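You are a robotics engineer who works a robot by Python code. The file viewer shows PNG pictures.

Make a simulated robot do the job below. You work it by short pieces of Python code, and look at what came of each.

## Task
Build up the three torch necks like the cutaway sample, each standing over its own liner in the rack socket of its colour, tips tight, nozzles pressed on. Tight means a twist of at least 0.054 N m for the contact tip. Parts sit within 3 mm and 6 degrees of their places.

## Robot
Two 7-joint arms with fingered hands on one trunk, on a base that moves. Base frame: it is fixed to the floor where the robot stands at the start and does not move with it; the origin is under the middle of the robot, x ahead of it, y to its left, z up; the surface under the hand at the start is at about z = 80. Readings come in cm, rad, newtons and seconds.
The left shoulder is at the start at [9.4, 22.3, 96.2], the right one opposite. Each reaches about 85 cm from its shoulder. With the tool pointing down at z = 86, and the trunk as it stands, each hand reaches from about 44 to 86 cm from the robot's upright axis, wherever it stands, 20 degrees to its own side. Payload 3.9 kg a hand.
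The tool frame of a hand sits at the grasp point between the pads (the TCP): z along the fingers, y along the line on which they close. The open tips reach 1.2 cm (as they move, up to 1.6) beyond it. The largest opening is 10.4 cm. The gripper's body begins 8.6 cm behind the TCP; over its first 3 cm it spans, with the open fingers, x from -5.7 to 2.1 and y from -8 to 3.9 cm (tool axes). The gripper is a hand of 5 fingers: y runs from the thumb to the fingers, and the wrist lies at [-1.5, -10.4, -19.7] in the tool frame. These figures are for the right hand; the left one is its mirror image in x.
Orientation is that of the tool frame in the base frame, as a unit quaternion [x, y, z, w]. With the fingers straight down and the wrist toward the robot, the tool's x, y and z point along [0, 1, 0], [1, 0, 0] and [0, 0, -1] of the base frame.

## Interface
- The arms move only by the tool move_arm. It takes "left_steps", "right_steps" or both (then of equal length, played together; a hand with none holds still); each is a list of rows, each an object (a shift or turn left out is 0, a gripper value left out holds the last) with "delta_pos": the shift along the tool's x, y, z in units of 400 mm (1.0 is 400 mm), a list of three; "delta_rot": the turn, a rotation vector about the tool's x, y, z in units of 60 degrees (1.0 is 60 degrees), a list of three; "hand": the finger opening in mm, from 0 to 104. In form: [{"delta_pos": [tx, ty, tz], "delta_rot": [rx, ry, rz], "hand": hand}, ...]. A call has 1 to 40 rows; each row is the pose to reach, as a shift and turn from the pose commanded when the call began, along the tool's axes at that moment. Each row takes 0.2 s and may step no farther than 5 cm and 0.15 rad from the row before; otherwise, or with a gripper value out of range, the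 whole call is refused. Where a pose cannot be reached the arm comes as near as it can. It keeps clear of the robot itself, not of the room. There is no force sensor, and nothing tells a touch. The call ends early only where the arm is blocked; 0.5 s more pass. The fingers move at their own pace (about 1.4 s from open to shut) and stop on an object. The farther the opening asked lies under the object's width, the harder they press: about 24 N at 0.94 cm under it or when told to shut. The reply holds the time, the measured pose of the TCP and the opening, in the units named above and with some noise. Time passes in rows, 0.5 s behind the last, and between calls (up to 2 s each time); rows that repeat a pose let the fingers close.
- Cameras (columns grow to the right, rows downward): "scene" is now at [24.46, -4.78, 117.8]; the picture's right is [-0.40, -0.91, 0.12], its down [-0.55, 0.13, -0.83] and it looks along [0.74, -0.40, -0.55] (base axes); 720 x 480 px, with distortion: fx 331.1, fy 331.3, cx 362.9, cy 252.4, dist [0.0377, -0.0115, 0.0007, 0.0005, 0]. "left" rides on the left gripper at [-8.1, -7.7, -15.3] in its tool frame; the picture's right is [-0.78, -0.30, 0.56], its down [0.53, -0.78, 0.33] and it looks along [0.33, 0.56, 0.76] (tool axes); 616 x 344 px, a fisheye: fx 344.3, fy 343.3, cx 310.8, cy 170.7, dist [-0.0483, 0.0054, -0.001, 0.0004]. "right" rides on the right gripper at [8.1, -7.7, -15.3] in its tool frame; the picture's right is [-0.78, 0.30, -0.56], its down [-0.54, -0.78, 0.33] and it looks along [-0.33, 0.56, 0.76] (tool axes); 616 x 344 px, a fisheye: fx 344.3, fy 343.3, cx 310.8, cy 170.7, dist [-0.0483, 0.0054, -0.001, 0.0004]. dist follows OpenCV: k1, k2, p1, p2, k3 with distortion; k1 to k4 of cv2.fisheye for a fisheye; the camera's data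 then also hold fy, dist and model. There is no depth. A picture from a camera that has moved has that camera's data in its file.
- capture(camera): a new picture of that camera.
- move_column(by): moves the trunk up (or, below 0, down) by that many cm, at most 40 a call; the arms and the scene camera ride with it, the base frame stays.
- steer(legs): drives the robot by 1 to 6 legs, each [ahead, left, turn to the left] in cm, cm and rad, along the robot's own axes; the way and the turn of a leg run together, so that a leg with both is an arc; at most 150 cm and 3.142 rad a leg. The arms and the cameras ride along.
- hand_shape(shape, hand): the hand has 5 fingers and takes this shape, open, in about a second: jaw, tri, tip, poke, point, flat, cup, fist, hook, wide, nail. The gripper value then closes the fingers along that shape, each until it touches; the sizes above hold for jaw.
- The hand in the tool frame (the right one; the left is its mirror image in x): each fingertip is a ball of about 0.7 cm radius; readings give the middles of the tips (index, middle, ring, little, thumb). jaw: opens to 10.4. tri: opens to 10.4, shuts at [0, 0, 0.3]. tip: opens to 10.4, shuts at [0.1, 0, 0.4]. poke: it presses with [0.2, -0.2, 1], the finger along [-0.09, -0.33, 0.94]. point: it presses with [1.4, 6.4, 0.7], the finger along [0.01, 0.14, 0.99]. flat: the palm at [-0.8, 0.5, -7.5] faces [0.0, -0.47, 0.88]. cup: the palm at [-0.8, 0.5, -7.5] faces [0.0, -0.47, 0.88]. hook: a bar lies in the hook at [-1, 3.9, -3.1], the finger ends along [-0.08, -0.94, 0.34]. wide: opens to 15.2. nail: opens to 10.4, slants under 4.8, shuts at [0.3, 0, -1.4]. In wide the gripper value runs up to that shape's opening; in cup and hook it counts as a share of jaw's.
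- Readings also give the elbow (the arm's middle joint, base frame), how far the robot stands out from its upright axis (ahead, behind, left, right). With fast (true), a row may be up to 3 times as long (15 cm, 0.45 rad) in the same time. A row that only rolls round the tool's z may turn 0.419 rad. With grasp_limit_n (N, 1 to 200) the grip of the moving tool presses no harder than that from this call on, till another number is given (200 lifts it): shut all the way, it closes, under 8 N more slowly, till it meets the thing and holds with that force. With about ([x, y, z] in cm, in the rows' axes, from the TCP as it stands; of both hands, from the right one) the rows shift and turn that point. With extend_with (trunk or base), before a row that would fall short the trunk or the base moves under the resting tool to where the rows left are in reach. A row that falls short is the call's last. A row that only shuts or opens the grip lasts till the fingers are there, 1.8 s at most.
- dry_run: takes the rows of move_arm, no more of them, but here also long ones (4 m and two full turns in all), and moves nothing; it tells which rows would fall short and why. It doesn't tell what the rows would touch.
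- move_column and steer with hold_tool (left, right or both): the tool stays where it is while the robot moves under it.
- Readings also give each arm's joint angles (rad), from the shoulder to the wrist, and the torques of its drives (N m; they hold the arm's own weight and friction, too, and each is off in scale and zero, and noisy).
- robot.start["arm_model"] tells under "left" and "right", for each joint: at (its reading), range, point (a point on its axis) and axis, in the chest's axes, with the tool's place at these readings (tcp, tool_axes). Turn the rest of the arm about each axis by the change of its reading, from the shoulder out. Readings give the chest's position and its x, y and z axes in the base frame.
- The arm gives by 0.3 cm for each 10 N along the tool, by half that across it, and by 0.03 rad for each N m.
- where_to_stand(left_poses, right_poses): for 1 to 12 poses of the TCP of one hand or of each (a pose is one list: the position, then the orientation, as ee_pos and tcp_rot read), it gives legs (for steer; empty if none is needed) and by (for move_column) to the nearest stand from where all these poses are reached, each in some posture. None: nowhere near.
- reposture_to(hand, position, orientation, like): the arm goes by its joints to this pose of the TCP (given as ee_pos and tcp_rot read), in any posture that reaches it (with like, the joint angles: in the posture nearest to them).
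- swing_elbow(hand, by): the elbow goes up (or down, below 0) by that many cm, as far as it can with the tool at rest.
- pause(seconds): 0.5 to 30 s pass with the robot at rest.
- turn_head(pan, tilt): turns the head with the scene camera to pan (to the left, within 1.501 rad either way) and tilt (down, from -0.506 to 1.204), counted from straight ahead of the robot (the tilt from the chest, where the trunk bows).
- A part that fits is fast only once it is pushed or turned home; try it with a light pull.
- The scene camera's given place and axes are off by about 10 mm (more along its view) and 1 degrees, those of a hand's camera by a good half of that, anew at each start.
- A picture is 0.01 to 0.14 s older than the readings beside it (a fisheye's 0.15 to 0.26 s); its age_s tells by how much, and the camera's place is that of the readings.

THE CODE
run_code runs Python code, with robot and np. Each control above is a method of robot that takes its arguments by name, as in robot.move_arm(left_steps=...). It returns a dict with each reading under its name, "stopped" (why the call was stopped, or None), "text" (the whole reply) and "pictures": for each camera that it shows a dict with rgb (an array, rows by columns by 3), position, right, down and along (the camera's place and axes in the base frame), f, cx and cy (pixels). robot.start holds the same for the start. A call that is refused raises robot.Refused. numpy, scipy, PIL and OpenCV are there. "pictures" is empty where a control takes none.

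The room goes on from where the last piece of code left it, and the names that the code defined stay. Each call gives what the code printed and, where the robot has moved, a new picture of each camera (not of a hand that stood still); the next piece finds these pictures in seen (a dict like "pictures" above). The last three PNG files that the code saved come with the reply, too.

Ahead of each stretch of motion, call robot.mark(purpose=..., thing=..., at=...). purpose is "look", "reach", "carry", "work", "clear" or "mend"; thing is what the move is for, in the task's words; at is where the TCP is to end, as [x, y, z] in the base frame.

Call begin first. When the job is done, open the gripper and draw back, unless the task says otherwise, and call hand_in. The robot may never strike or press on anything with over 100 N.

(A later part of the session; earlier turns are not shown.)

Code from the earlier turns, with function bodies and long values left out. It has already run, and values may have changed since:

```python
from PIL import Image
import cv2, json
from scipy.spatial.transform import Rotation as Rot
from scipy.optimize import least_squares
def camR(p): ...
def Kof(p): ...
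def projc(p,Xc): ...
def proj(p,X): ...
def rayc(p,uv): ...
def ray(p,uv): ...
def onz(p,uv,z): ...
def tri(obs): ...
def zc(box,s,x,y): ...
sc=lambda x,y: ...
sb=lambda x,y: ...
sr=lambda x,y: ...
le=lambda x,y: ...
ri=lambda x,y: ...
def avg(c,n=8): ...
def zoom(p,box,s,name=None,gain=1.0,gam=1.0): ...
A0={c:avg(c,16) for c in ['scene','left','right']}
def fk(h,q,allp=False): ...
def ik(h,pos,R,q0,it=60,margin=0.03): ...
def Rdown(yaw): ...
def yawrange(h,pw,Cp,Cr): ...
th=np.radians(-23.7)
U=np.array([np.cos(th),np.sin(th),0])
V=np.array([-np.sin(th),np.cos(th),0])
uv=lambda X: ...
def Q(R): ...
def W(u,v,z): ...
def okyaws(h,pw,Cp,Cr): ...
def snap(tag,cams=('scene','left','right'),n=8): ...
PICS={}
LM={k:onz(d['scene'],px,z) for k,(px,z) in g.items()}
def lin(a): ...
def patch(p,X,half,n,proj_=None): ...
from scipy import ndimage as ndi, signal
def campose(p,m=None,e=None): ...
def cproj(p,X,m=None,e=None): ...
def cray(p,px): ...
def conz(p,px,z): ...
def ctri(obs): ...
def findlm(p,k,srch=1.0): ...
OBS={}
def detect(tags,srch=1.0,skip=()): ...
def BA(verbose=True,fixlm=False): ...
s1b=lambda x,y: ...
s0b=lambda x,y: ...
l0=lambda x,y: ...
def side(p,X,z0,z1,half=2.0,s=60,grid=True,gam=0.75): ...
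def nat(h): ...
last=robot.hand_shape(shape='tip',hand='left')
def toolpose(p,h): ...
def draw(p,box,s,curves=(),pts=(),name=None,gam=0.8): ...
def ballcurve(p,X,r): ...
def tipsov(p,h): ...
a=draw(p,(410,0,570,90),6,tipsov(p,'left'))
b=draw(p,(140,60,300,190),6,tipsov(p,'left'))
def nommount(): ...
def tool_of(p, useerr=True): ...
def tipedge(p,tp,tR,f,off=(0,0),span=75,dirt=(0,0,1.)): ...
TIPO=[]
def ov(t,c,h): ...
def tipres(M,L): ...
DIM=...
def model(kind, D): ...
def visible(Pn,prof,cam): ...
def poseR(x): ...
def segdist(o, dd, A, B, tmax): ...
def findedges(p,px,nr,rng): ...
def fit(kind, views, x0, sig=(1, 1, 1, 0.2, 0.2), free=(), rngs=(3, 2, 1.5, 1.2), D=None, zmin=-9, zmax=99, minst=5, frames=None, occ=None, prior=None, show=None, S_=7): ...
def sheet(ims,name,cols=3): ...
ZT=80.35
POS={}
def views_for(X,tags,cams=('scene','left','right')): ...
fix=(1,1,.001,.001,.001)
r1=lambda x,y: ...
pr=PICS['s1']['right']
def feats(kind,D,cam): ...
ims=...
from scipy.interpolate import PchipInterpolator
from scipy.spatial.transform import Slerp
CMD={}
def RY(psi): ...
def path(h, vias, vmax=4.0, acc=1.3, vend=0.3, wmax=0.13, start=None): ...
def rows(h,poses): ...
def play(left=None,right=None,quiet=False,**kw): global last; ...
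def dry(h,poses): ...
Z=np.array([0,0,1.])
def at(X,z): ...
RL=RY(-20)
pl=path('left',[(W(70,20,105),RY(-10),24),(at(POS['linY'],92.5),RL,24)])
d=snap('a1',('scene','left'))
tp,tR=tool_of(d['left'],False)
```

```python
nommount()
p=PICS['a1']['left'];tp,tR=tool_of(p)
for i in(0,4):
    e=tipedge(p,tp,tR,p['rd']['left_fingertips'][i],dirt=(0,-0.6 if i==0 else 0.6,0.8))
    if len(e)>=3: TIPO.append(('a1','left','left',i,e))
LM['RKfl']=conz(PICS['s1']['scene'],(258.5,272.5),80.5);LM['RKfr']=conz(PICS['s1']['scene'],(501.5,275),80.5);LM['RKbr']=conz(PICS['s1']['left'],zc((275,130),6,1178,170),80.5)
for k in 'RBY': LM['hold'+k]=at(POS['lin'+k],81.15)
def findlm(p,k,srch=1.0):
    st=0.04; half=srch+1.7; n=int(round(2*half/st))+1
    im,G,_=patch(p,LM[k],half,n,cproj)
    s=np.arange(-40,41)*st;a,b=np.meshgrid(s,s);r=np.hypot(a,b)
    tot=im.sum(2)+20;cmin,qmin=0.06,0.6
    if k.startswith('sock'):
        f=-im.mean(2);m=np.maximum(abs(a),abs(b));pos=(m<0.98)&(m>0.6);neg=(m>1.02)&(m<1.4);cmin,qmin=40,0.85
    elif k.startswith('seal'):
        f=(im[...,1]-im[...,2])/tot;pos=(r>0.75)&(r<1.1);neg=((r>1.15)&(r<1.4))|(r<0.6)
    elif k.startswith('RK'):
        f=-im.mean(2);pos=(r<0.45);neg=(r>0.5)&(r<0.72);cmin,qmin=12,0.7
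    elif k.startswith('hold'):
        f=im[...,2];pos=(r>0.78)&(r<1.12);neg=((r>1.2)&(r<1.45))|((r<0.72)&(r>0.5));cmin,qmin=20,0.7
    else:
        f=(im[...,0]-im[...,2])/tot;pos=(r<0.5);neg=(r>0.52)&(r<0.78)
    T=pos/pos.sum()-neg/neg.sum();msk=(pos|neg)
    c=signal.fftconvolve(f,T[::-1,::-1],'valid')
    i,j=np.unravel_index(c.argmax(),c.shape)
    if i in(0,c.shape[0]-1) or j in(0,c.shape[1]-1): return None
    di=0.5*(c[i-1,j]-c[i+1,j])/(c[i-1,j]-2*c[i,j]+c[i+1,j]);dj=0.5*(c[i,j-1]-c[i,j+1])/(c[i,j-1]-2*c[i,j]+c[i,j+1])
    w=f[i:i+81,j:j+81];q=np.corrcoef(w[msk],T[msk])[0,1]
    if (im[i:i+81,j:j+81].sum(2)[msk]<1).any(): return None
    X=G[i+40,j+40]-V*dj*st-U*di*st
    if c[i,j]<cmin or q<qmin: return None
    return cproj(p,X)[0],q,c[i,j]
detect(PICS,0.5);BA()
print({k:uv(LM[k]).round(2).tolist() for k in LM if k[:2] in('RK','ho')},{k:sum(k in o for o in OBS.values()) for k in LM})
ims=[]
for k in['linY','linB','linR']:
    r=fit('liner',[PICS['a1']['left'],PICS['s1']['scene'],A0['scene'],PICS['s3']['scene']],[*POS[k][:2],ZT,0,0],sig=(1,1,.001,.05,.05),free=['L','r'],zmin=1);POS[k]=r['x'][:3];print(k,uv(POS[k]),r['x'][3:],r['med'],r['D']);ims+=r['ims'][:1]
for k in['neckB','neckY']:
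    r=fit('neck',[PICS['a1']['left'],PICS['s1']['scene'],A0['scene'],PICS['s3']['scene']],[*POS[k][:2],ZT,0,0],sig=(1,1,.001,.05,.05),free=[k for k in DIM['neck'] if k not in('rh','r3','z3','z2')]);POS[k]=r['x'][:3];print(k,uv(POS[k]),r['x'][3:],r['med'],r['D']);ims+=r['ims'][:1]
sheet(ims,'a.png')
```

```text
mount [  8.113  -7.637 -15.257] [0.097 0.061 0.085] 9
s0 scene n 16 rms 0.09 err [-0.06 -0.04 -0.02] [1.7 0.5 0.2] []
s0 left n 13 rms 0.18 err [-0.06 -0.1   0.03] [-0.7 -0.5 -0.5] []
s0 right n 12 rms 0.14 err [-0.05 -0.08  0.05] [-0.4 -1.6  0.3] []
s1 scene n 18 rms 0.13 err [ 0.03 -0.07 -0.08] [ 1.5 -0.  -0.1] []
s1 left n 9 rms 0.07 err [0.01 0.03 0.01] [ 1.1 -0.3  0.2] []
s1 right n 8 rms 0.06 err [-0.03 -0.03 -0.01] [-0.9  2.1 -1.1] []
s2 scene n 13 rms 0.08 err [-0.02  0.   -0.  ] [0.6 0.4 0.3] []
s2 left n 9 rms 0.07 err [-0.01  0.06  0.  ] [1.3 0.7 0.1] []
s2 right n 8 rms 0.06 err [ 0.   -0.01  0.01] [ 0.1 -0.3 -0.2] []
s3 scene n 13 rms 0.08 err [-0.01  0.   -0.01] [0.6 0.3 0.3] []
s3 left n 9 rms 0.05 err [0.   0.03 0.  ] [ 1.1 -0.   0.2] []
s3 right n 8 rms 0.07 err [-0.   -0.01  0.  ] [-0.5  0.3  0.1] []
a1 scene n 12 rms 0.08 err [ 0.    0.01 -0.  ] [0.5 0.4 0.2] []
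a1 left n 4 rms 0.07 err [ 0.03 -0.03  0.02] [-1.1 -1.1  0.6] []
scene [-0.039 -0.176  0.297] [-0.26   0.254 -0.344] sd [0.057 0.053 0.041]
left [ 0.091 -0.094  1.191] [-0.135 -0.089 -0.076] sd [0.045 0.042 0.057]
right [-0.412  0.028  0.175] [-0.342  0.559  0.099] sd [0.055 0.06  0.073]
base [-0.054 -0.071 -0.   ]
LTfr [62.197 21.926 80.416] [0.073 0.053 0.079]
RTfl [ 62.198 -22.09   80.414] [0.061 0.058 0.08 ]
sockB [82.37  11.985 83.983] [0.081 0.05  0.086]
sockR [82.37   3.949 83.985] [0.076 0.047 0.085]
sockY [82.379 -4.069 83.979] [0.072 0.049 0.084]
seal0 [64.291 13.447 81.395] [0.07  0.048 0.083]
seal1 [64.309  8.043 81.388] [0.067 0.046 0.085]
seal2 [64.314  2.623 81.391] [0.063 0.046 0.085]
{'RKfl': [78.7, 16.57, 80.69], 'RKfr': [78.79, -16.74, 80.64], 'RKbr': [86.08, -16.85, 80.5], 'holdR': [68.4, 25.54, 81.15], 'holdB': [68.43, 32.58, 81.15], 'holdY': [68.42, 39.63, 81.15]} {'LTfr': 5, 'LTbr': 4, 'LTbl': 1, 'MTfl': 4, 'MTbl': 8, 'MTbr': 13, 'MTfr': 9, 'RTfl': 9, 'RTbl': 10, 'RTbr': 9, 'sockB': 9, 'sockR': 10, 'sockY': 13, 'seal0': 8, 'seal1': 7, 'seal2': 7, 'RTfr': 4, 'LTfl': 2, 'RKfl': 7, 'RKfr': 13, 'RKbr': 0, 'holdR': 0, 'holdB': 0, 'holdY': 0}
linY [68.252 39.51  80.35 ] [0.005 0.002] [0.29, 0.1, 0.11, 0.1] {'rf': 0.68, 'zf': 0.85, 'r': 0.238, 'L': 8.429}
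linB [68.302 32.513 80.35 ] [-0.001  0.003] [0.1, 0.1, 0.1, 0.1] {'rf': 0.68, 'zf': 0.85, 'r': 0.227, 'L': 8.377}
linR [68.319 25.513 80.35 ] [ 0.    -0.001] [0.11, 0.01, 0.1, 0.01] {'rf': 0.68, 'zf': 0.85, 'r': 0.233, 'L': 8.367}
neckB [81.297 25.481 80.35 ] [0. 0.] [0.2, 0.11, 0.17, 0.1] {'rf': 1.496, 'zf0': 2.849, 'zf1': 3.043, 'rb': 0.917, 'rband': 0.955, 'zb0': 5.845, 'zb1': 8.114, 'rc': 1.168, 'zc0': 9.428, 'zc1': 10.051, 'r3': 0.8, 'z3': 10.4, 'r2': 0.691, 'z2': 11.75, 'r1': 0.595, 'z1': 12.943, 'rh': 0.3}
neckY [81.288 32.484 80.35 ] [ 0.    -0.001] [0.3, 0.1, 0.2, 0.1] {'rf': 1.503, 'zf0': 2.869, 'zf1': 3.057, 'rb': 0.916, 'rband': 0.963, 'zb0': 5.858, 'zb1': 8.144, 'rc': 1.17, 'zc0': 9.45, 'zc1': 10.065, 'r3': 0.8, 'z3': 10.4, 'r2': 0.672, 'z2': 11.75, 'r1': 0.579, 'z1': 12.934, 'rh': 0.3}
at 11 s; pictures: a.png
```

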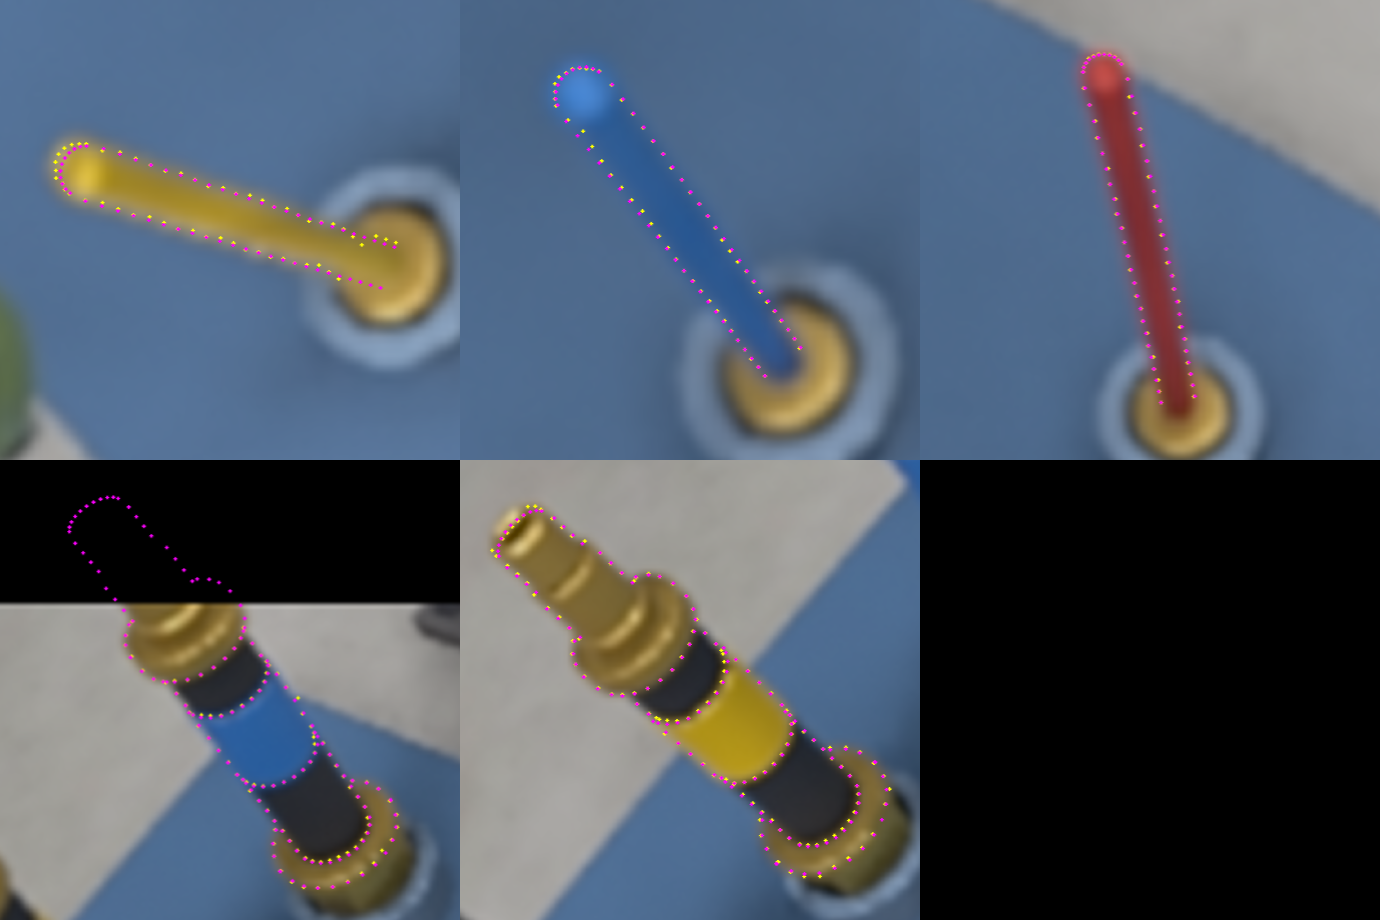

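```python
DIM['neck'].update(rf=1.5,zf0=2.75,zf1=3.05,rb=0.915,rband=0.955,zb0=5.85,zb1=8.12,rc=1.17,zc0=9.44,zc1=10.06,r2=0.68,r1=0.58,z1=13.0)
for k in 'RBY': LM.pop('hold'+k,None)
LM.pop('RKbr')
POS['neckR']=2*POS['neckY']-POS['neckB'];POS['linY']=W(68.28,39.51,ZT)
OFF={h:(np.zeros(3),np.eye(3)) for h in CMD}
def setoff(h,p):
    tp,tR=tool_of(p);OFF[h]=(tp-CMD[h][0],tR@CMD[h][1].T);print('off',uv(OFF[h][0]),uv(Rot.from_matrix(OFF[h][1]).as_rotvec()));return tp,tR
def C(h,X,R,g=None): return (np.array(X)-OFF[h][0],OFF[h][1].T@R,g)
setoff('left',PICS['a1']['left'])
PIN={'left':np.array([-0.03,-0.04,0]),'right':np.array([0.05,0,0])}
tg=at(POS['linY'],87.2)-RL@PIN['left']
pl=path('left',[C('left',tg+2*Z,RL,16),C('left',tg,RL,16)],vmax=2)
play(left=pl)
d=snap('a2',('left',));tp,tR=tool_of(d['left']);print(uv(tp),tR.T@(at(POS['linY'],86.8)-tp))
r=fit('liner',[d['left']],[*POS['linY'],0,0],sig=(1,1,.001,.001,.001),zmin=1,zmax=6);print(uv(r['x'][:3]),tR.T@(at(r['x'],86.8)-tp))
draw(d['left'],(230,150,430,320),5,ov('a2','left','left')[0]+[(cproj(d['left'],[at(POS['linY'],80.35),at(POS['linY'],88.7)]),(0,255,255))],name='a.png')
```

```text
off [-0.117  0.157  0.041] [-0.003 -0.002 -0.   ]
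left n 5 t 12.8 at [68.5  39.55 87.35] err [0.06 0.18 0.19] [ 0.004 -0.003 -0.003] w 1.69 tips [-0.09, 1.47, 0.48] [0.01, -1.55, 0.28] q [ 1.21  1.47 -1.35  1.96  1.32 -0.77  0.21] chest 114.49
[68.322 39.66  87.235] [-0.158  0.013  0.434]
[67.966 39.364 80.35 ] [-0.403 -0.231  0.433]
at 13 s; pictures: scene, left, a.png
```

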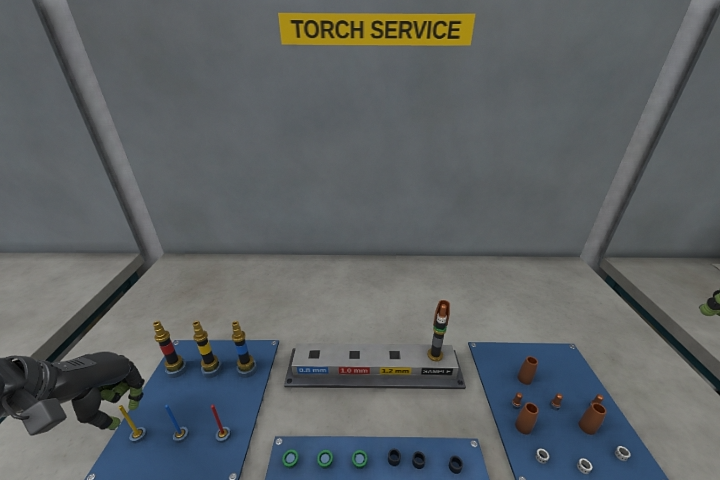

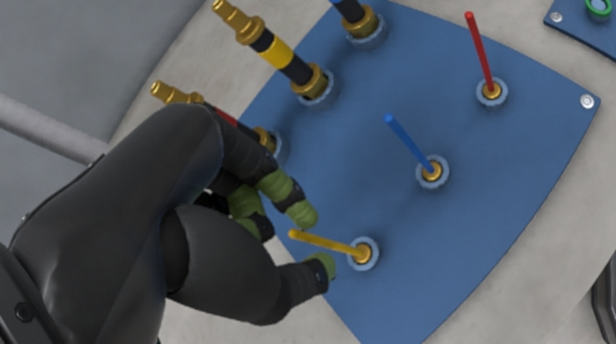

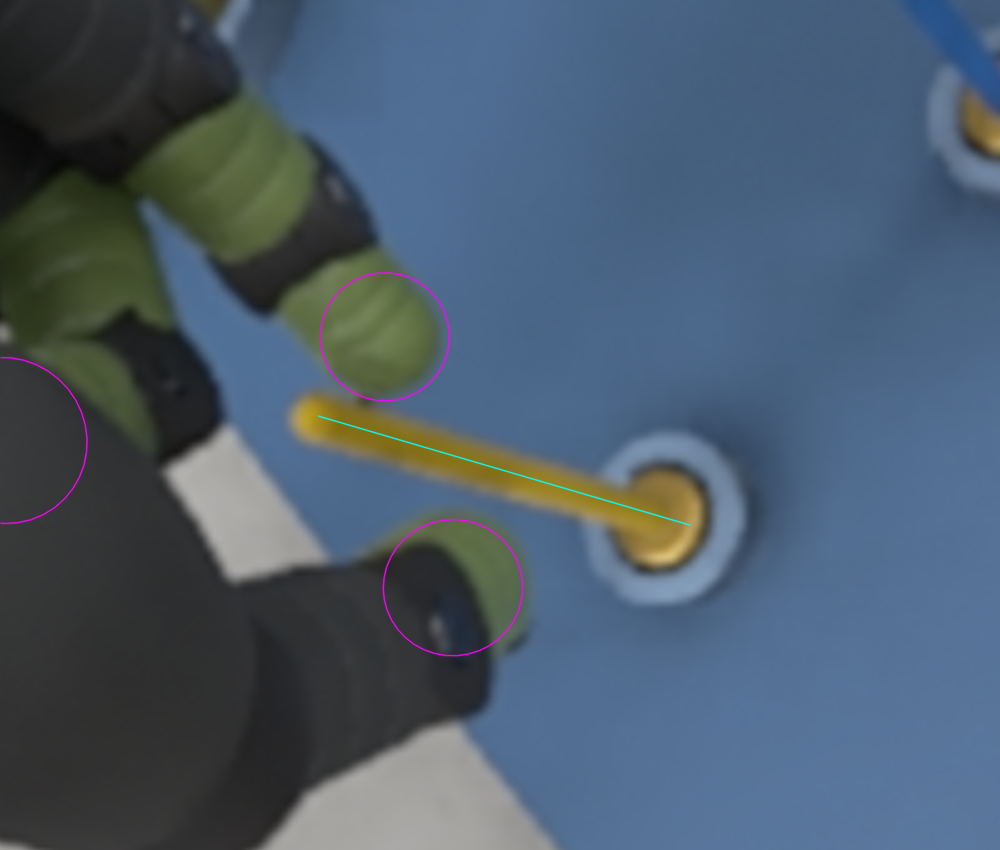

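```python
setoff('left',PICS['a2']['left'])
p_,R_,_=C('left',tg,RL)
play(left=[(p_,R_,None),(p_,R_,0)],grasp_limit_n=6)
d=snap('a3',('left',));tp,tR=tool_of(d['left']);print(uv(tp),tR.T@(at(POS['linY'],86.8)-tp))
draw(d['left'],(230,150,430,320),5,ov('a3','left','left')[0]+[(cproj(d['left'],[at(POS['linY'],80.35),at(POS['linY'],88.7)]),(0,255,255))],name='a.png')
```

```text
off [-0.123  0.293  0.076] [ 0.003 -0.003 -0.004]
left n 2 t 14.5 at [68.34 39.5  87.14] err [-0.11  0.27  0.02] [ 0.002 -0.007  0.005] w 0.0 tips [-0.14, 0.85, 0.44] [0.01, -0.58, 0.23] q [ 1.2   1.47 -1.35  1.96  1.32 -0.76  0.22] chest 114.49
[68.149 39.386 87.256] [0.161 0.081 0.455]
at 14 s; pictures: scene, left, a.png
```

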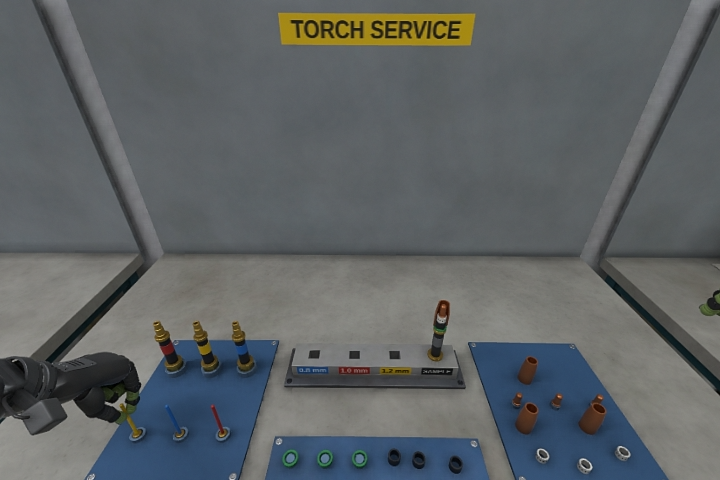

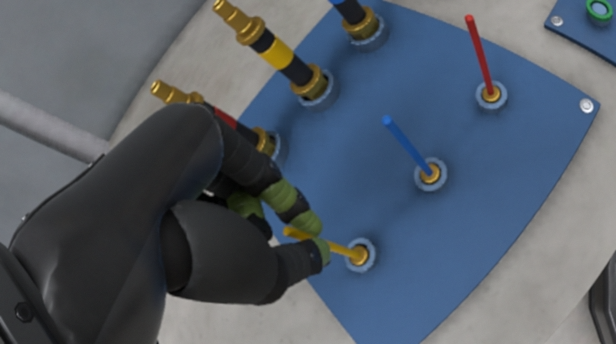

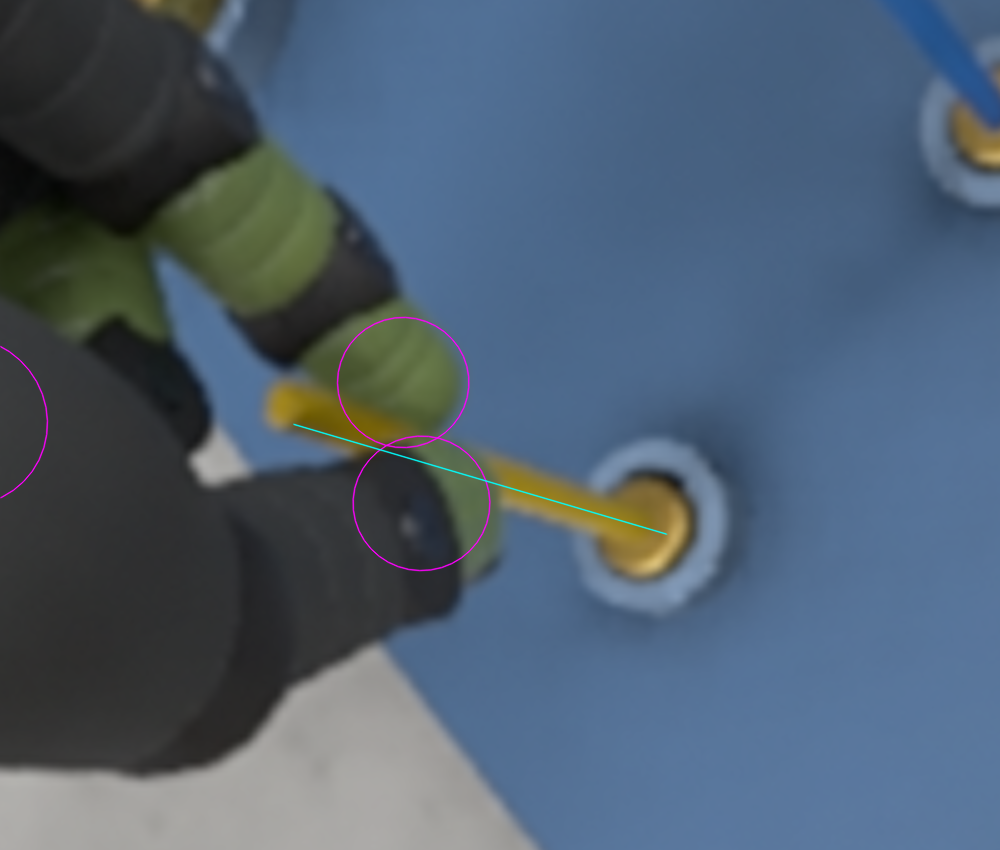

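```python
PICS['a3']['scene']=dict(avg('scene',4),cam='scene',tag='a3',rd=PICS['a3']['left']['rd'])
detect(['a2','a3'],0.6);BA()
def fingers(p,h,src=None):
    tp,tR=tool_of(src or p);f=np.array(p['rd'][h+'_fingertips']);sx=-1 if h=='left' else 1
    I=tp+tR@f[0];T=tp+tR@f[4]
    return [(I,I+tR@np.array([0,1.6,-2.2]),0.9),(T,T+tR@np.array([0,-1.6,-2.0]),1.1)]
for t in('a2','a3'):
    p=PICS[t]['left'];tp,tR=tool_of(p)
    for k in('linB','linR'):
        r=fit('liner',[p],[*POS[k],0,0],sig=(1,1,.001,.001,.001),zmin=1);print(t,k,uv(r['x'][:3]),r['med'])
    print(uv(tp),uv(tool_of(p,False)[0]))
p=PICS['a3']['left'];ps=PICS['a3']['scene'];oc=fingers(p,'left')
r=fit('liner',[p,ps],[*POS['linY'],0,0],sig=(.05,.05,.001,.1,.1),zmin=1,occ=[oc,oc],rngs=(5,3,2,1.5));print(uv(r['x'][:3]),uv(np.r_[r['x'][3:],0]),r['med'],r['sd'])
X=r['x'][:3]+poseR(r['x'])@[0,0,6.5];print(tR.T@(X-tp))
sheet(r['ims']+[cv2.resize(zoom(ps,(95,385,155,445),8),(460,460))],'a.png')
```

```text
s0 scene n 16 rms 0.09 err [-0.07 -0.08 -0.02] [1.4 0.4 0.3] []
s0 left n 13 rms 0.19 err [-0.08 -0.12  0.05] [-0.8 -0.7 -0.2] []
s0 right n 12 rms 0.15 err [-0.05 -0.11  0.05] [-0.5 -1.7  0.6] []
s1 scene n 18 rms 0.12 err [ 0.01 -0.06 -0.07] [ 1.2  0.2 -0. ] []
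s1 left n 9 rms 0.08 err [0.   0.03 0.02] [ 1.1 -0.2  0.3] []
s1 right n 8 rms 0.06 err [-0.02 -0.02 -0.01] [-0.8  2.  -1. ] []
s2 scene n 13 rms 0.08 err [-0.02 -0.   -0.01] [0.4 0.5 0.3] []
s2 left n 9 rms 0.07 err [-0.01  0.07  0.01] [1.4 0.8 0.3] []
s2 right n 8 rms 0.06 err [ 0.   -0.    0.01] [ 0.1 -0.3 -0.1] []
s3 scene n 13 rms 0.07 err [-0.01 -0.01 -0.02] [0.5 0.5 0.2] []
s3 left n 9 rms 0.05 err [-0.    0.03  0.01] [1.1 0.1 0.3] []
s3 right n 8 rms 0.07 err [ 0.   -0.01  0.  ] [-0.4  0.3  0.2] []
a1 scene n 12 rms 0.07 err [ 0.    0.   -0.01] [0.3 0.6 0.1] []
a1 left n 4 rms 0.09 err [-0.01 -0.05  0.04] [-2.  -0.   0.7] []
a2 left n 2 rms 0.08 err [ 0.   -0.02 -0.01] [-0.1  0.  -0.5] []
a3 left n 2 rms 0.13 err [ 0.08  0.03 -0.03] [ 1.2 -1.8  0.2] []
a3 scene n 12 rms 0.07 err [-0.  0. -0.] [0.4 0.6 0.2] []
scene [-0.006 -0.208  0.294] [-0.281  0.212 -0.355] sd [0.053 0.051 0.04 ]
left [ 0.085 -0.109  1.188] [-0.179 -0.08  -0.081] sd [0.044 0.038 0.056]
right [-0.405  0.037  0.174] [-0.312  0.535  0.086] sd [0.055 0.059 0.072]
base [-0.067 -0.104  0.   ]
LTfr [62.135 21.868 80.496] [0.056 0.041 0.064]
RTfl [ 62.181 -22.086  80.488] [0.059 0.056 0.066]
sockB [82.312 11.961 84.042] [0.069 0.044 0.075]
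sockR [82.314  3.935 84.044] [0.066 0.043 0.074]
sockY [82.331 -4.072 84.04 ] [0.065 0.046 0.073]
seal0 [64.247 13.41  81.469] [0.057 0.041 0.069]
seal1 [64.265  8.011 81.461] [0.056 0.041 0.072]
seal2 [64.275  2.601 81.463] [0.055 0.043 0.072]
a2 linB [68.34  32.458 80.35 ] [0.09]
a2 linR [68.324 25.402 80.35 ] [0.1]
[68.332 39.636 87.229] [68.322 39.66  87.235]
a3 linB [68.324 32.45  80.35 ] [0.11]
a3 linR [68.31 25.39 80.35] [0.11]
[68.224 39.477 87.244] [68.149 39.386 87.256]
[68.189 39.58  80.35 ] [0.004 0.048 0.   ] [0.11, 0.11] [0.031 0.008 0.001 0.001 0.004]
[0.168 0.236 0.402]
at 14 s; pictures: a.png
```

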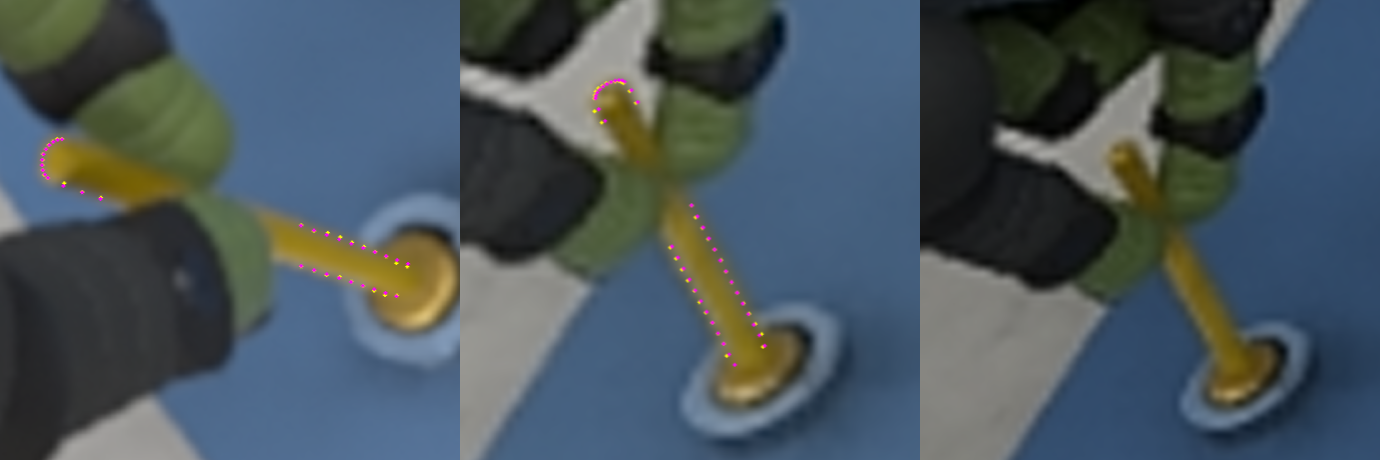

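```python
SOCK={k:LM['sock'+k] for k in 'BRY'}
robot.mark(purpose='carry',thing='yellow liner to the yellow socket',at=at(SOCK['Y'],88.0).tolist())
p_,R_=CMD['left']
play(left=path('left',[(p_+3.0*Z,R_,None)],vmax=1.5))
d=snap('a4',('scene','left'));detect(['a4'],0.6)
def refine(p,extra=()):
    # pose error of one picture from the landmarks it shows
    o=OBS.get((p['tag'],p['cam']),{});ks=list(o)
    if not ks: p['err']=np.zeros(6);return
    X=np.array([LM[k] for k in ks]);px=np.array([o[k] for k in ks])
    f=lambda e:np.r_[((cproj(p,X,None,e)-px)/0.2).ravel(),e/np.array([.06,.06,.06,.002,.002,.002])]
    s=least_squares(f,np.zeros(6),loss='soft_l1',f_scale=2,x_scale=[.1,.1,.1,.002,.002,.002]);p['err']=s.x
    print(p['tag'],p['cam'],ks if len(ks)<7 else len(ks),'err',uv(s.x[:3]).round(2),(s.x[3:]*1000).round(1),'res %.2f'%np.abs(cproj(p,X)-px).max())
for c in d: refine(d[c])
p=d['left'];ps=d['scene'];tp,tR=tool_of(p);oc=fingers(p,'left')
x0=r['x'].copy();x0[2]+=3
r=fit('liner',[p,ps],x0,sig=(.5,.5,.2,.1,.1),zmin=1,occ=[oc,oc],rngs=(6,4,3,2,1.5));print(uv(r['x'][:3]),uv(np.r_[r['x'][3:],0]),r['med'],r['sd'])
X=r['x'][:3]+poseR(r['x'])@[0,0,6.5];print(tR.T@(X-tp),tR.T@poseR(r['x'])[:,2])
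sheet(r['ims'],'a.png',2)
```

```text
left n 3 t 15.5 at [68.35 39.4  90.26] err [-0.11  0.17  0.14] [ 0.002 -0.007  0.005] w 0.0 tips [-0.14, 0.85, 0.44] [0.01, -0.58, 0.23] q [ 1.25  1.48 -1.3   1.98  1.37 -0.84  0.2 ] chest 114.49
a4 scene 13 err [-0.   -0.01 -0.  ] [0.6 0.6 0. ] res 0.15
a4 left ['LTfr', 'MTbl', 'seal0'] err [ 0.03  0.01 -0.15] [ 3.6 -1.4 -1.1] res 0.35
[68.127 39.657 83.435] [0.025 0.043 0.   ] [0.13, 0.1] [0.04  0.008 0.035 0.002 0.007]
[0.051 0.144 0.172] [-0.007  0.05  -0.999]
at 16 s; pictures: scene, left, a.png
```

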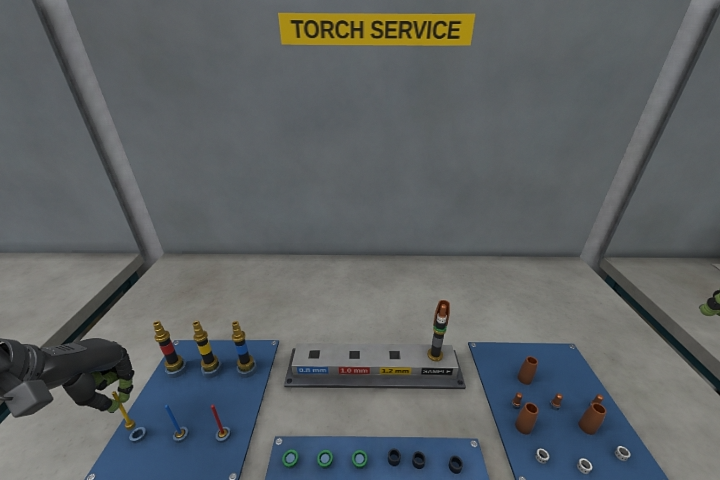

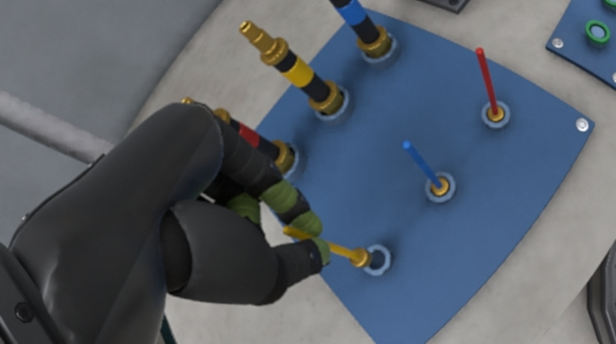

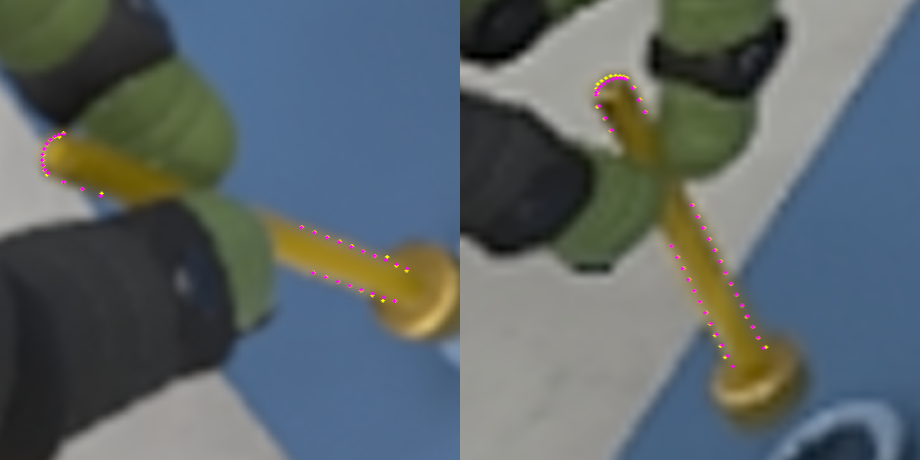

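```python
DIM['liner']['free']=1
r=fit('liner',[p,ps],r['x'],sig=(.5,.5,.2,.1,.1),free=['rf','zf'],occ=[oc,oc],rngs=(3,2,1.5));print(uv(r['x'][:3]),r['D'],r['med']);sheet(r['ims'],'b.png',2)
def inhand(p,x):
    tp,tR=tool_of(p);return tR.T@(x[:3]-tp),tR.T@poseR(x)[:,2]
def upright(R,ax):
    a=R@ax;v=np.cross(a,Z);n=np.linalg.norm(v);return Rot.from_rotvec(v/(n+1e-12)*np.arcsin(n)).as_matrix()@R
hp,ha=inhand(p,r['x']);print(hp,ha)
Rt=upright(RL,ha);tg=at(SOCK['Y'],85.0)-Rt@hp;print(uv(tg))
OFF['left']=(W(-0.13,0.15,0.05),np.eye(3))
pl=path('left',[(W(69,37.5,97.5),RL,None),(W(77,12,98),Rt,None),C('left',tg+2.5*Z,Rt),C('left',tg,Rt)])
play(left=pl)
def look(tag,cams=('scene','left'),skip=()):
    d=snap(tag,cams);detect([tag],0.5,skip)
    for c in d: refine(d[c])
    return d
d=look('a5')
zoom(d['left'],(260,170,460,320),5,'a.png')
```

```text
[68.126 39.656 83.46 ] {'rf': 0.611, 'zf': 0.98, 'r': 0.23, 'L': 8.36, 'free': 1} [0.17, 0.15]
[ 0.097 -0.183  6.638] [-0.009  0.049 -0.999]
[82.186 -4.059 91.64 ]
left n 19 t 20.5 at [82.07 -3.93 91.68] err [-0.24  0.28  0.09] [ 0.001 -0.001  0.002] w 0.0 tips [-0.11, 0.84, 0.37] [-0.03, -0.63, 0.44] q [ 1.46  0.2  -1.44  1.42  0.85 -1.19  0.94] chest 114.53
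a5 scene 12 err [-0.02 -0.01 -0.  ] [0.1 0.4 0.2] res 0.26
a5 left ['RTbl', 'RKfr'] err [ 0.03 -0.15 -0.02] [-1.6  1.7 -1.8] res 0.17
at 21 s; pictures: scene, left, b.png, a.png
```

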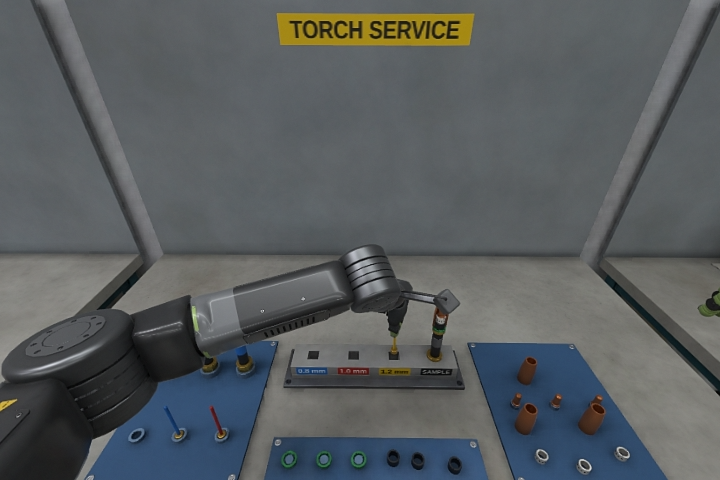

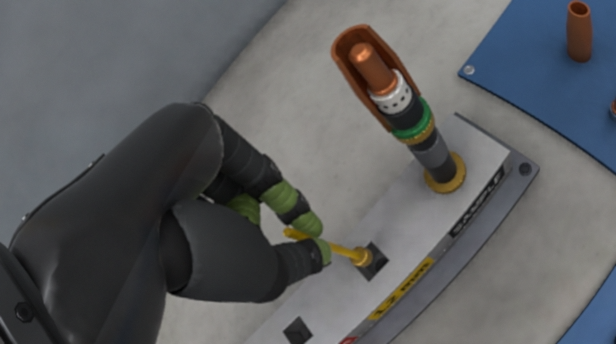

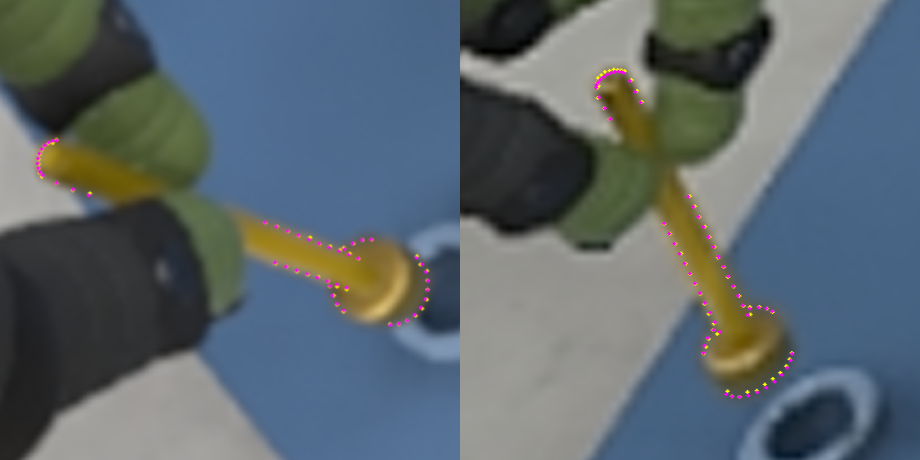

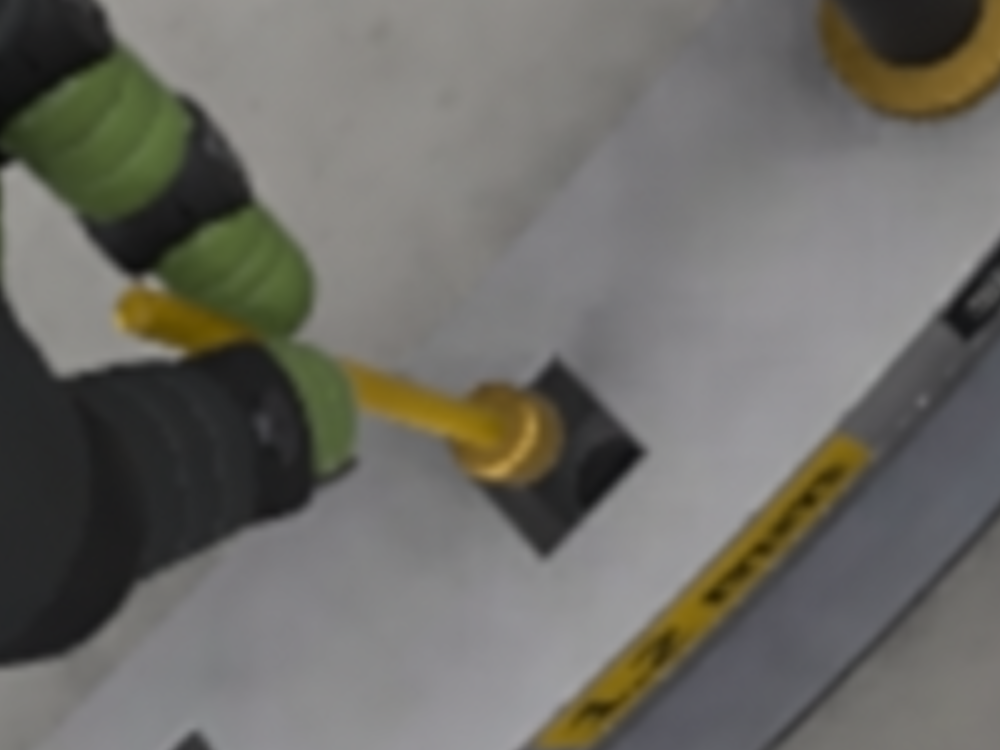

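```python
print(last['pictures']['left']['position'],seen['left']['position'],PICS['a5']['left']['position'],avg('left',1)['position'])
def topview(p,c,z,half,s=100,gain=1,gam=0.8):
    im,G,_=patch(p,at(c,z),half,int(2*half*s)+1,cproj);return (np.clip(im*gain/255,0,1)**gam*255).astype(np.uint8)
p=PICS['a5']['left']
a=zoom(p,(345,235,400,290),12,gain=2.6,gam=1)
b=cv2.resize(topview(p,SOCK['Y'],84.0,2.0,gain=2.5,gam=1),(660,660))
Image.fromarray(np.hstack([a,b])).save('a.png')
ps=PICS['s1']['scene']
for nm,px,z in[('rack top fl',(259.5,252.5),84),('rack top fr',(501,253.5),84),('rack top bl',(265,224.5),84),('rack top br',(492,225),84),('plate fl',(250.5,281),80),('plate fr',(509,283),80),('LT fr',(176.5,409),80),('LT br',(246,223.5),80.4),('LT bl',(98,222),80.4),('MT fl',(212,419.5),80),('MT br',(531.5,346),80.4),('RT fl',(592,413.5),80),('RT br',(660,226),80.4)]:
    print(nm,uv(conz(ps,px,z)).round(2))
zoom(ps,(240,210,520,295),5,'b.png')
```

```text
Traceback (most recent call last):
  File "code30", line 2, in <module>
    print(last['pictures']['left']['position'],seen['left']['position'],PICS['a5']['left']['position'],avg('left',1)['position'])
          ~~~~~~~~~~~~~~~~^^^^^^^^
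KeyError: 'left'
at 21 s; pictures: none, as the robot has not moved
```

```python
print(seen['left']['position'],PICS['a5']['left']['position'],avg('left',1)['position'])
def topview(p,c,z,half,s=100,gain=1,gam=0.8):
    im,G,_=patch(p,at(c,z),half,int(2*half*s)+1,cproj);return (np.clip(im*gain/255,0,1)**gam*255).astype(np.uint8)
p=PICS['a5']['left']
a=zoom(p,(345,235,400,290),12,gain=2.6,gam=1)
b=cv2.resize(topview(p,SOCK['Y'],84.0,2.0,gain=2.5,gam=1),(660,660))
Image.fromarray(np.hstack([a,b])).save('a.png')
ps=PICS['s1']['scene']
for nm,px,z in[('rack top fl',(259.5,252.5),84),('rack top fr',(501,253.5),84),('rack top bl',(265,224.5),84),('rack top br',(492,225),84),('plate fl',(250.5,281),80),('plate fr',(509,283),80),('LT fr',(176.5,409),80),('LT br',(246,223.5),80.4),('LT bl',(98,222),80.4),('MT fl',(212,419.5),80),('MT br',(531.5,346),80.4),('RT fl',(592,413.5),80),('RT br',(660,226),80.4)]:
    print(nm,uv(conz(ps,px,z)).round(2))
zoom(ps,(240,210,520,295),5,'b.png');
```

```text
[ 62.11 -36.58 106.65] [ 62.11 -36.58 106.65] [ 62.11 -36.58 106.65]
rack top fl [79.31 15.73 84.  ]
rack top fr [ 79.5  -15.98  84.  ]
rack top bl [84.86 16.18 84.  ]
rack top br [ 85.13 -16.28  84.  ]
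plate fl [77.73 17.48 80.  ]
plate fr [ 77.79 -17.78  80.  ]
LT fr [61.19 20.82 80.  ]
LT br [89.12 20.86 80.4 ]
LT bl [89.13 44.   80.4 ]
MT fl [60.2  16.93 80.  ]
MT br [ 68.27 -17.36  80.4 ]
RT fl [ 61.23 -21.    80.  ]
RT br [ 89.23 -44.23  80.4 ]
at 21 s; pictures: a.png, b.png
```

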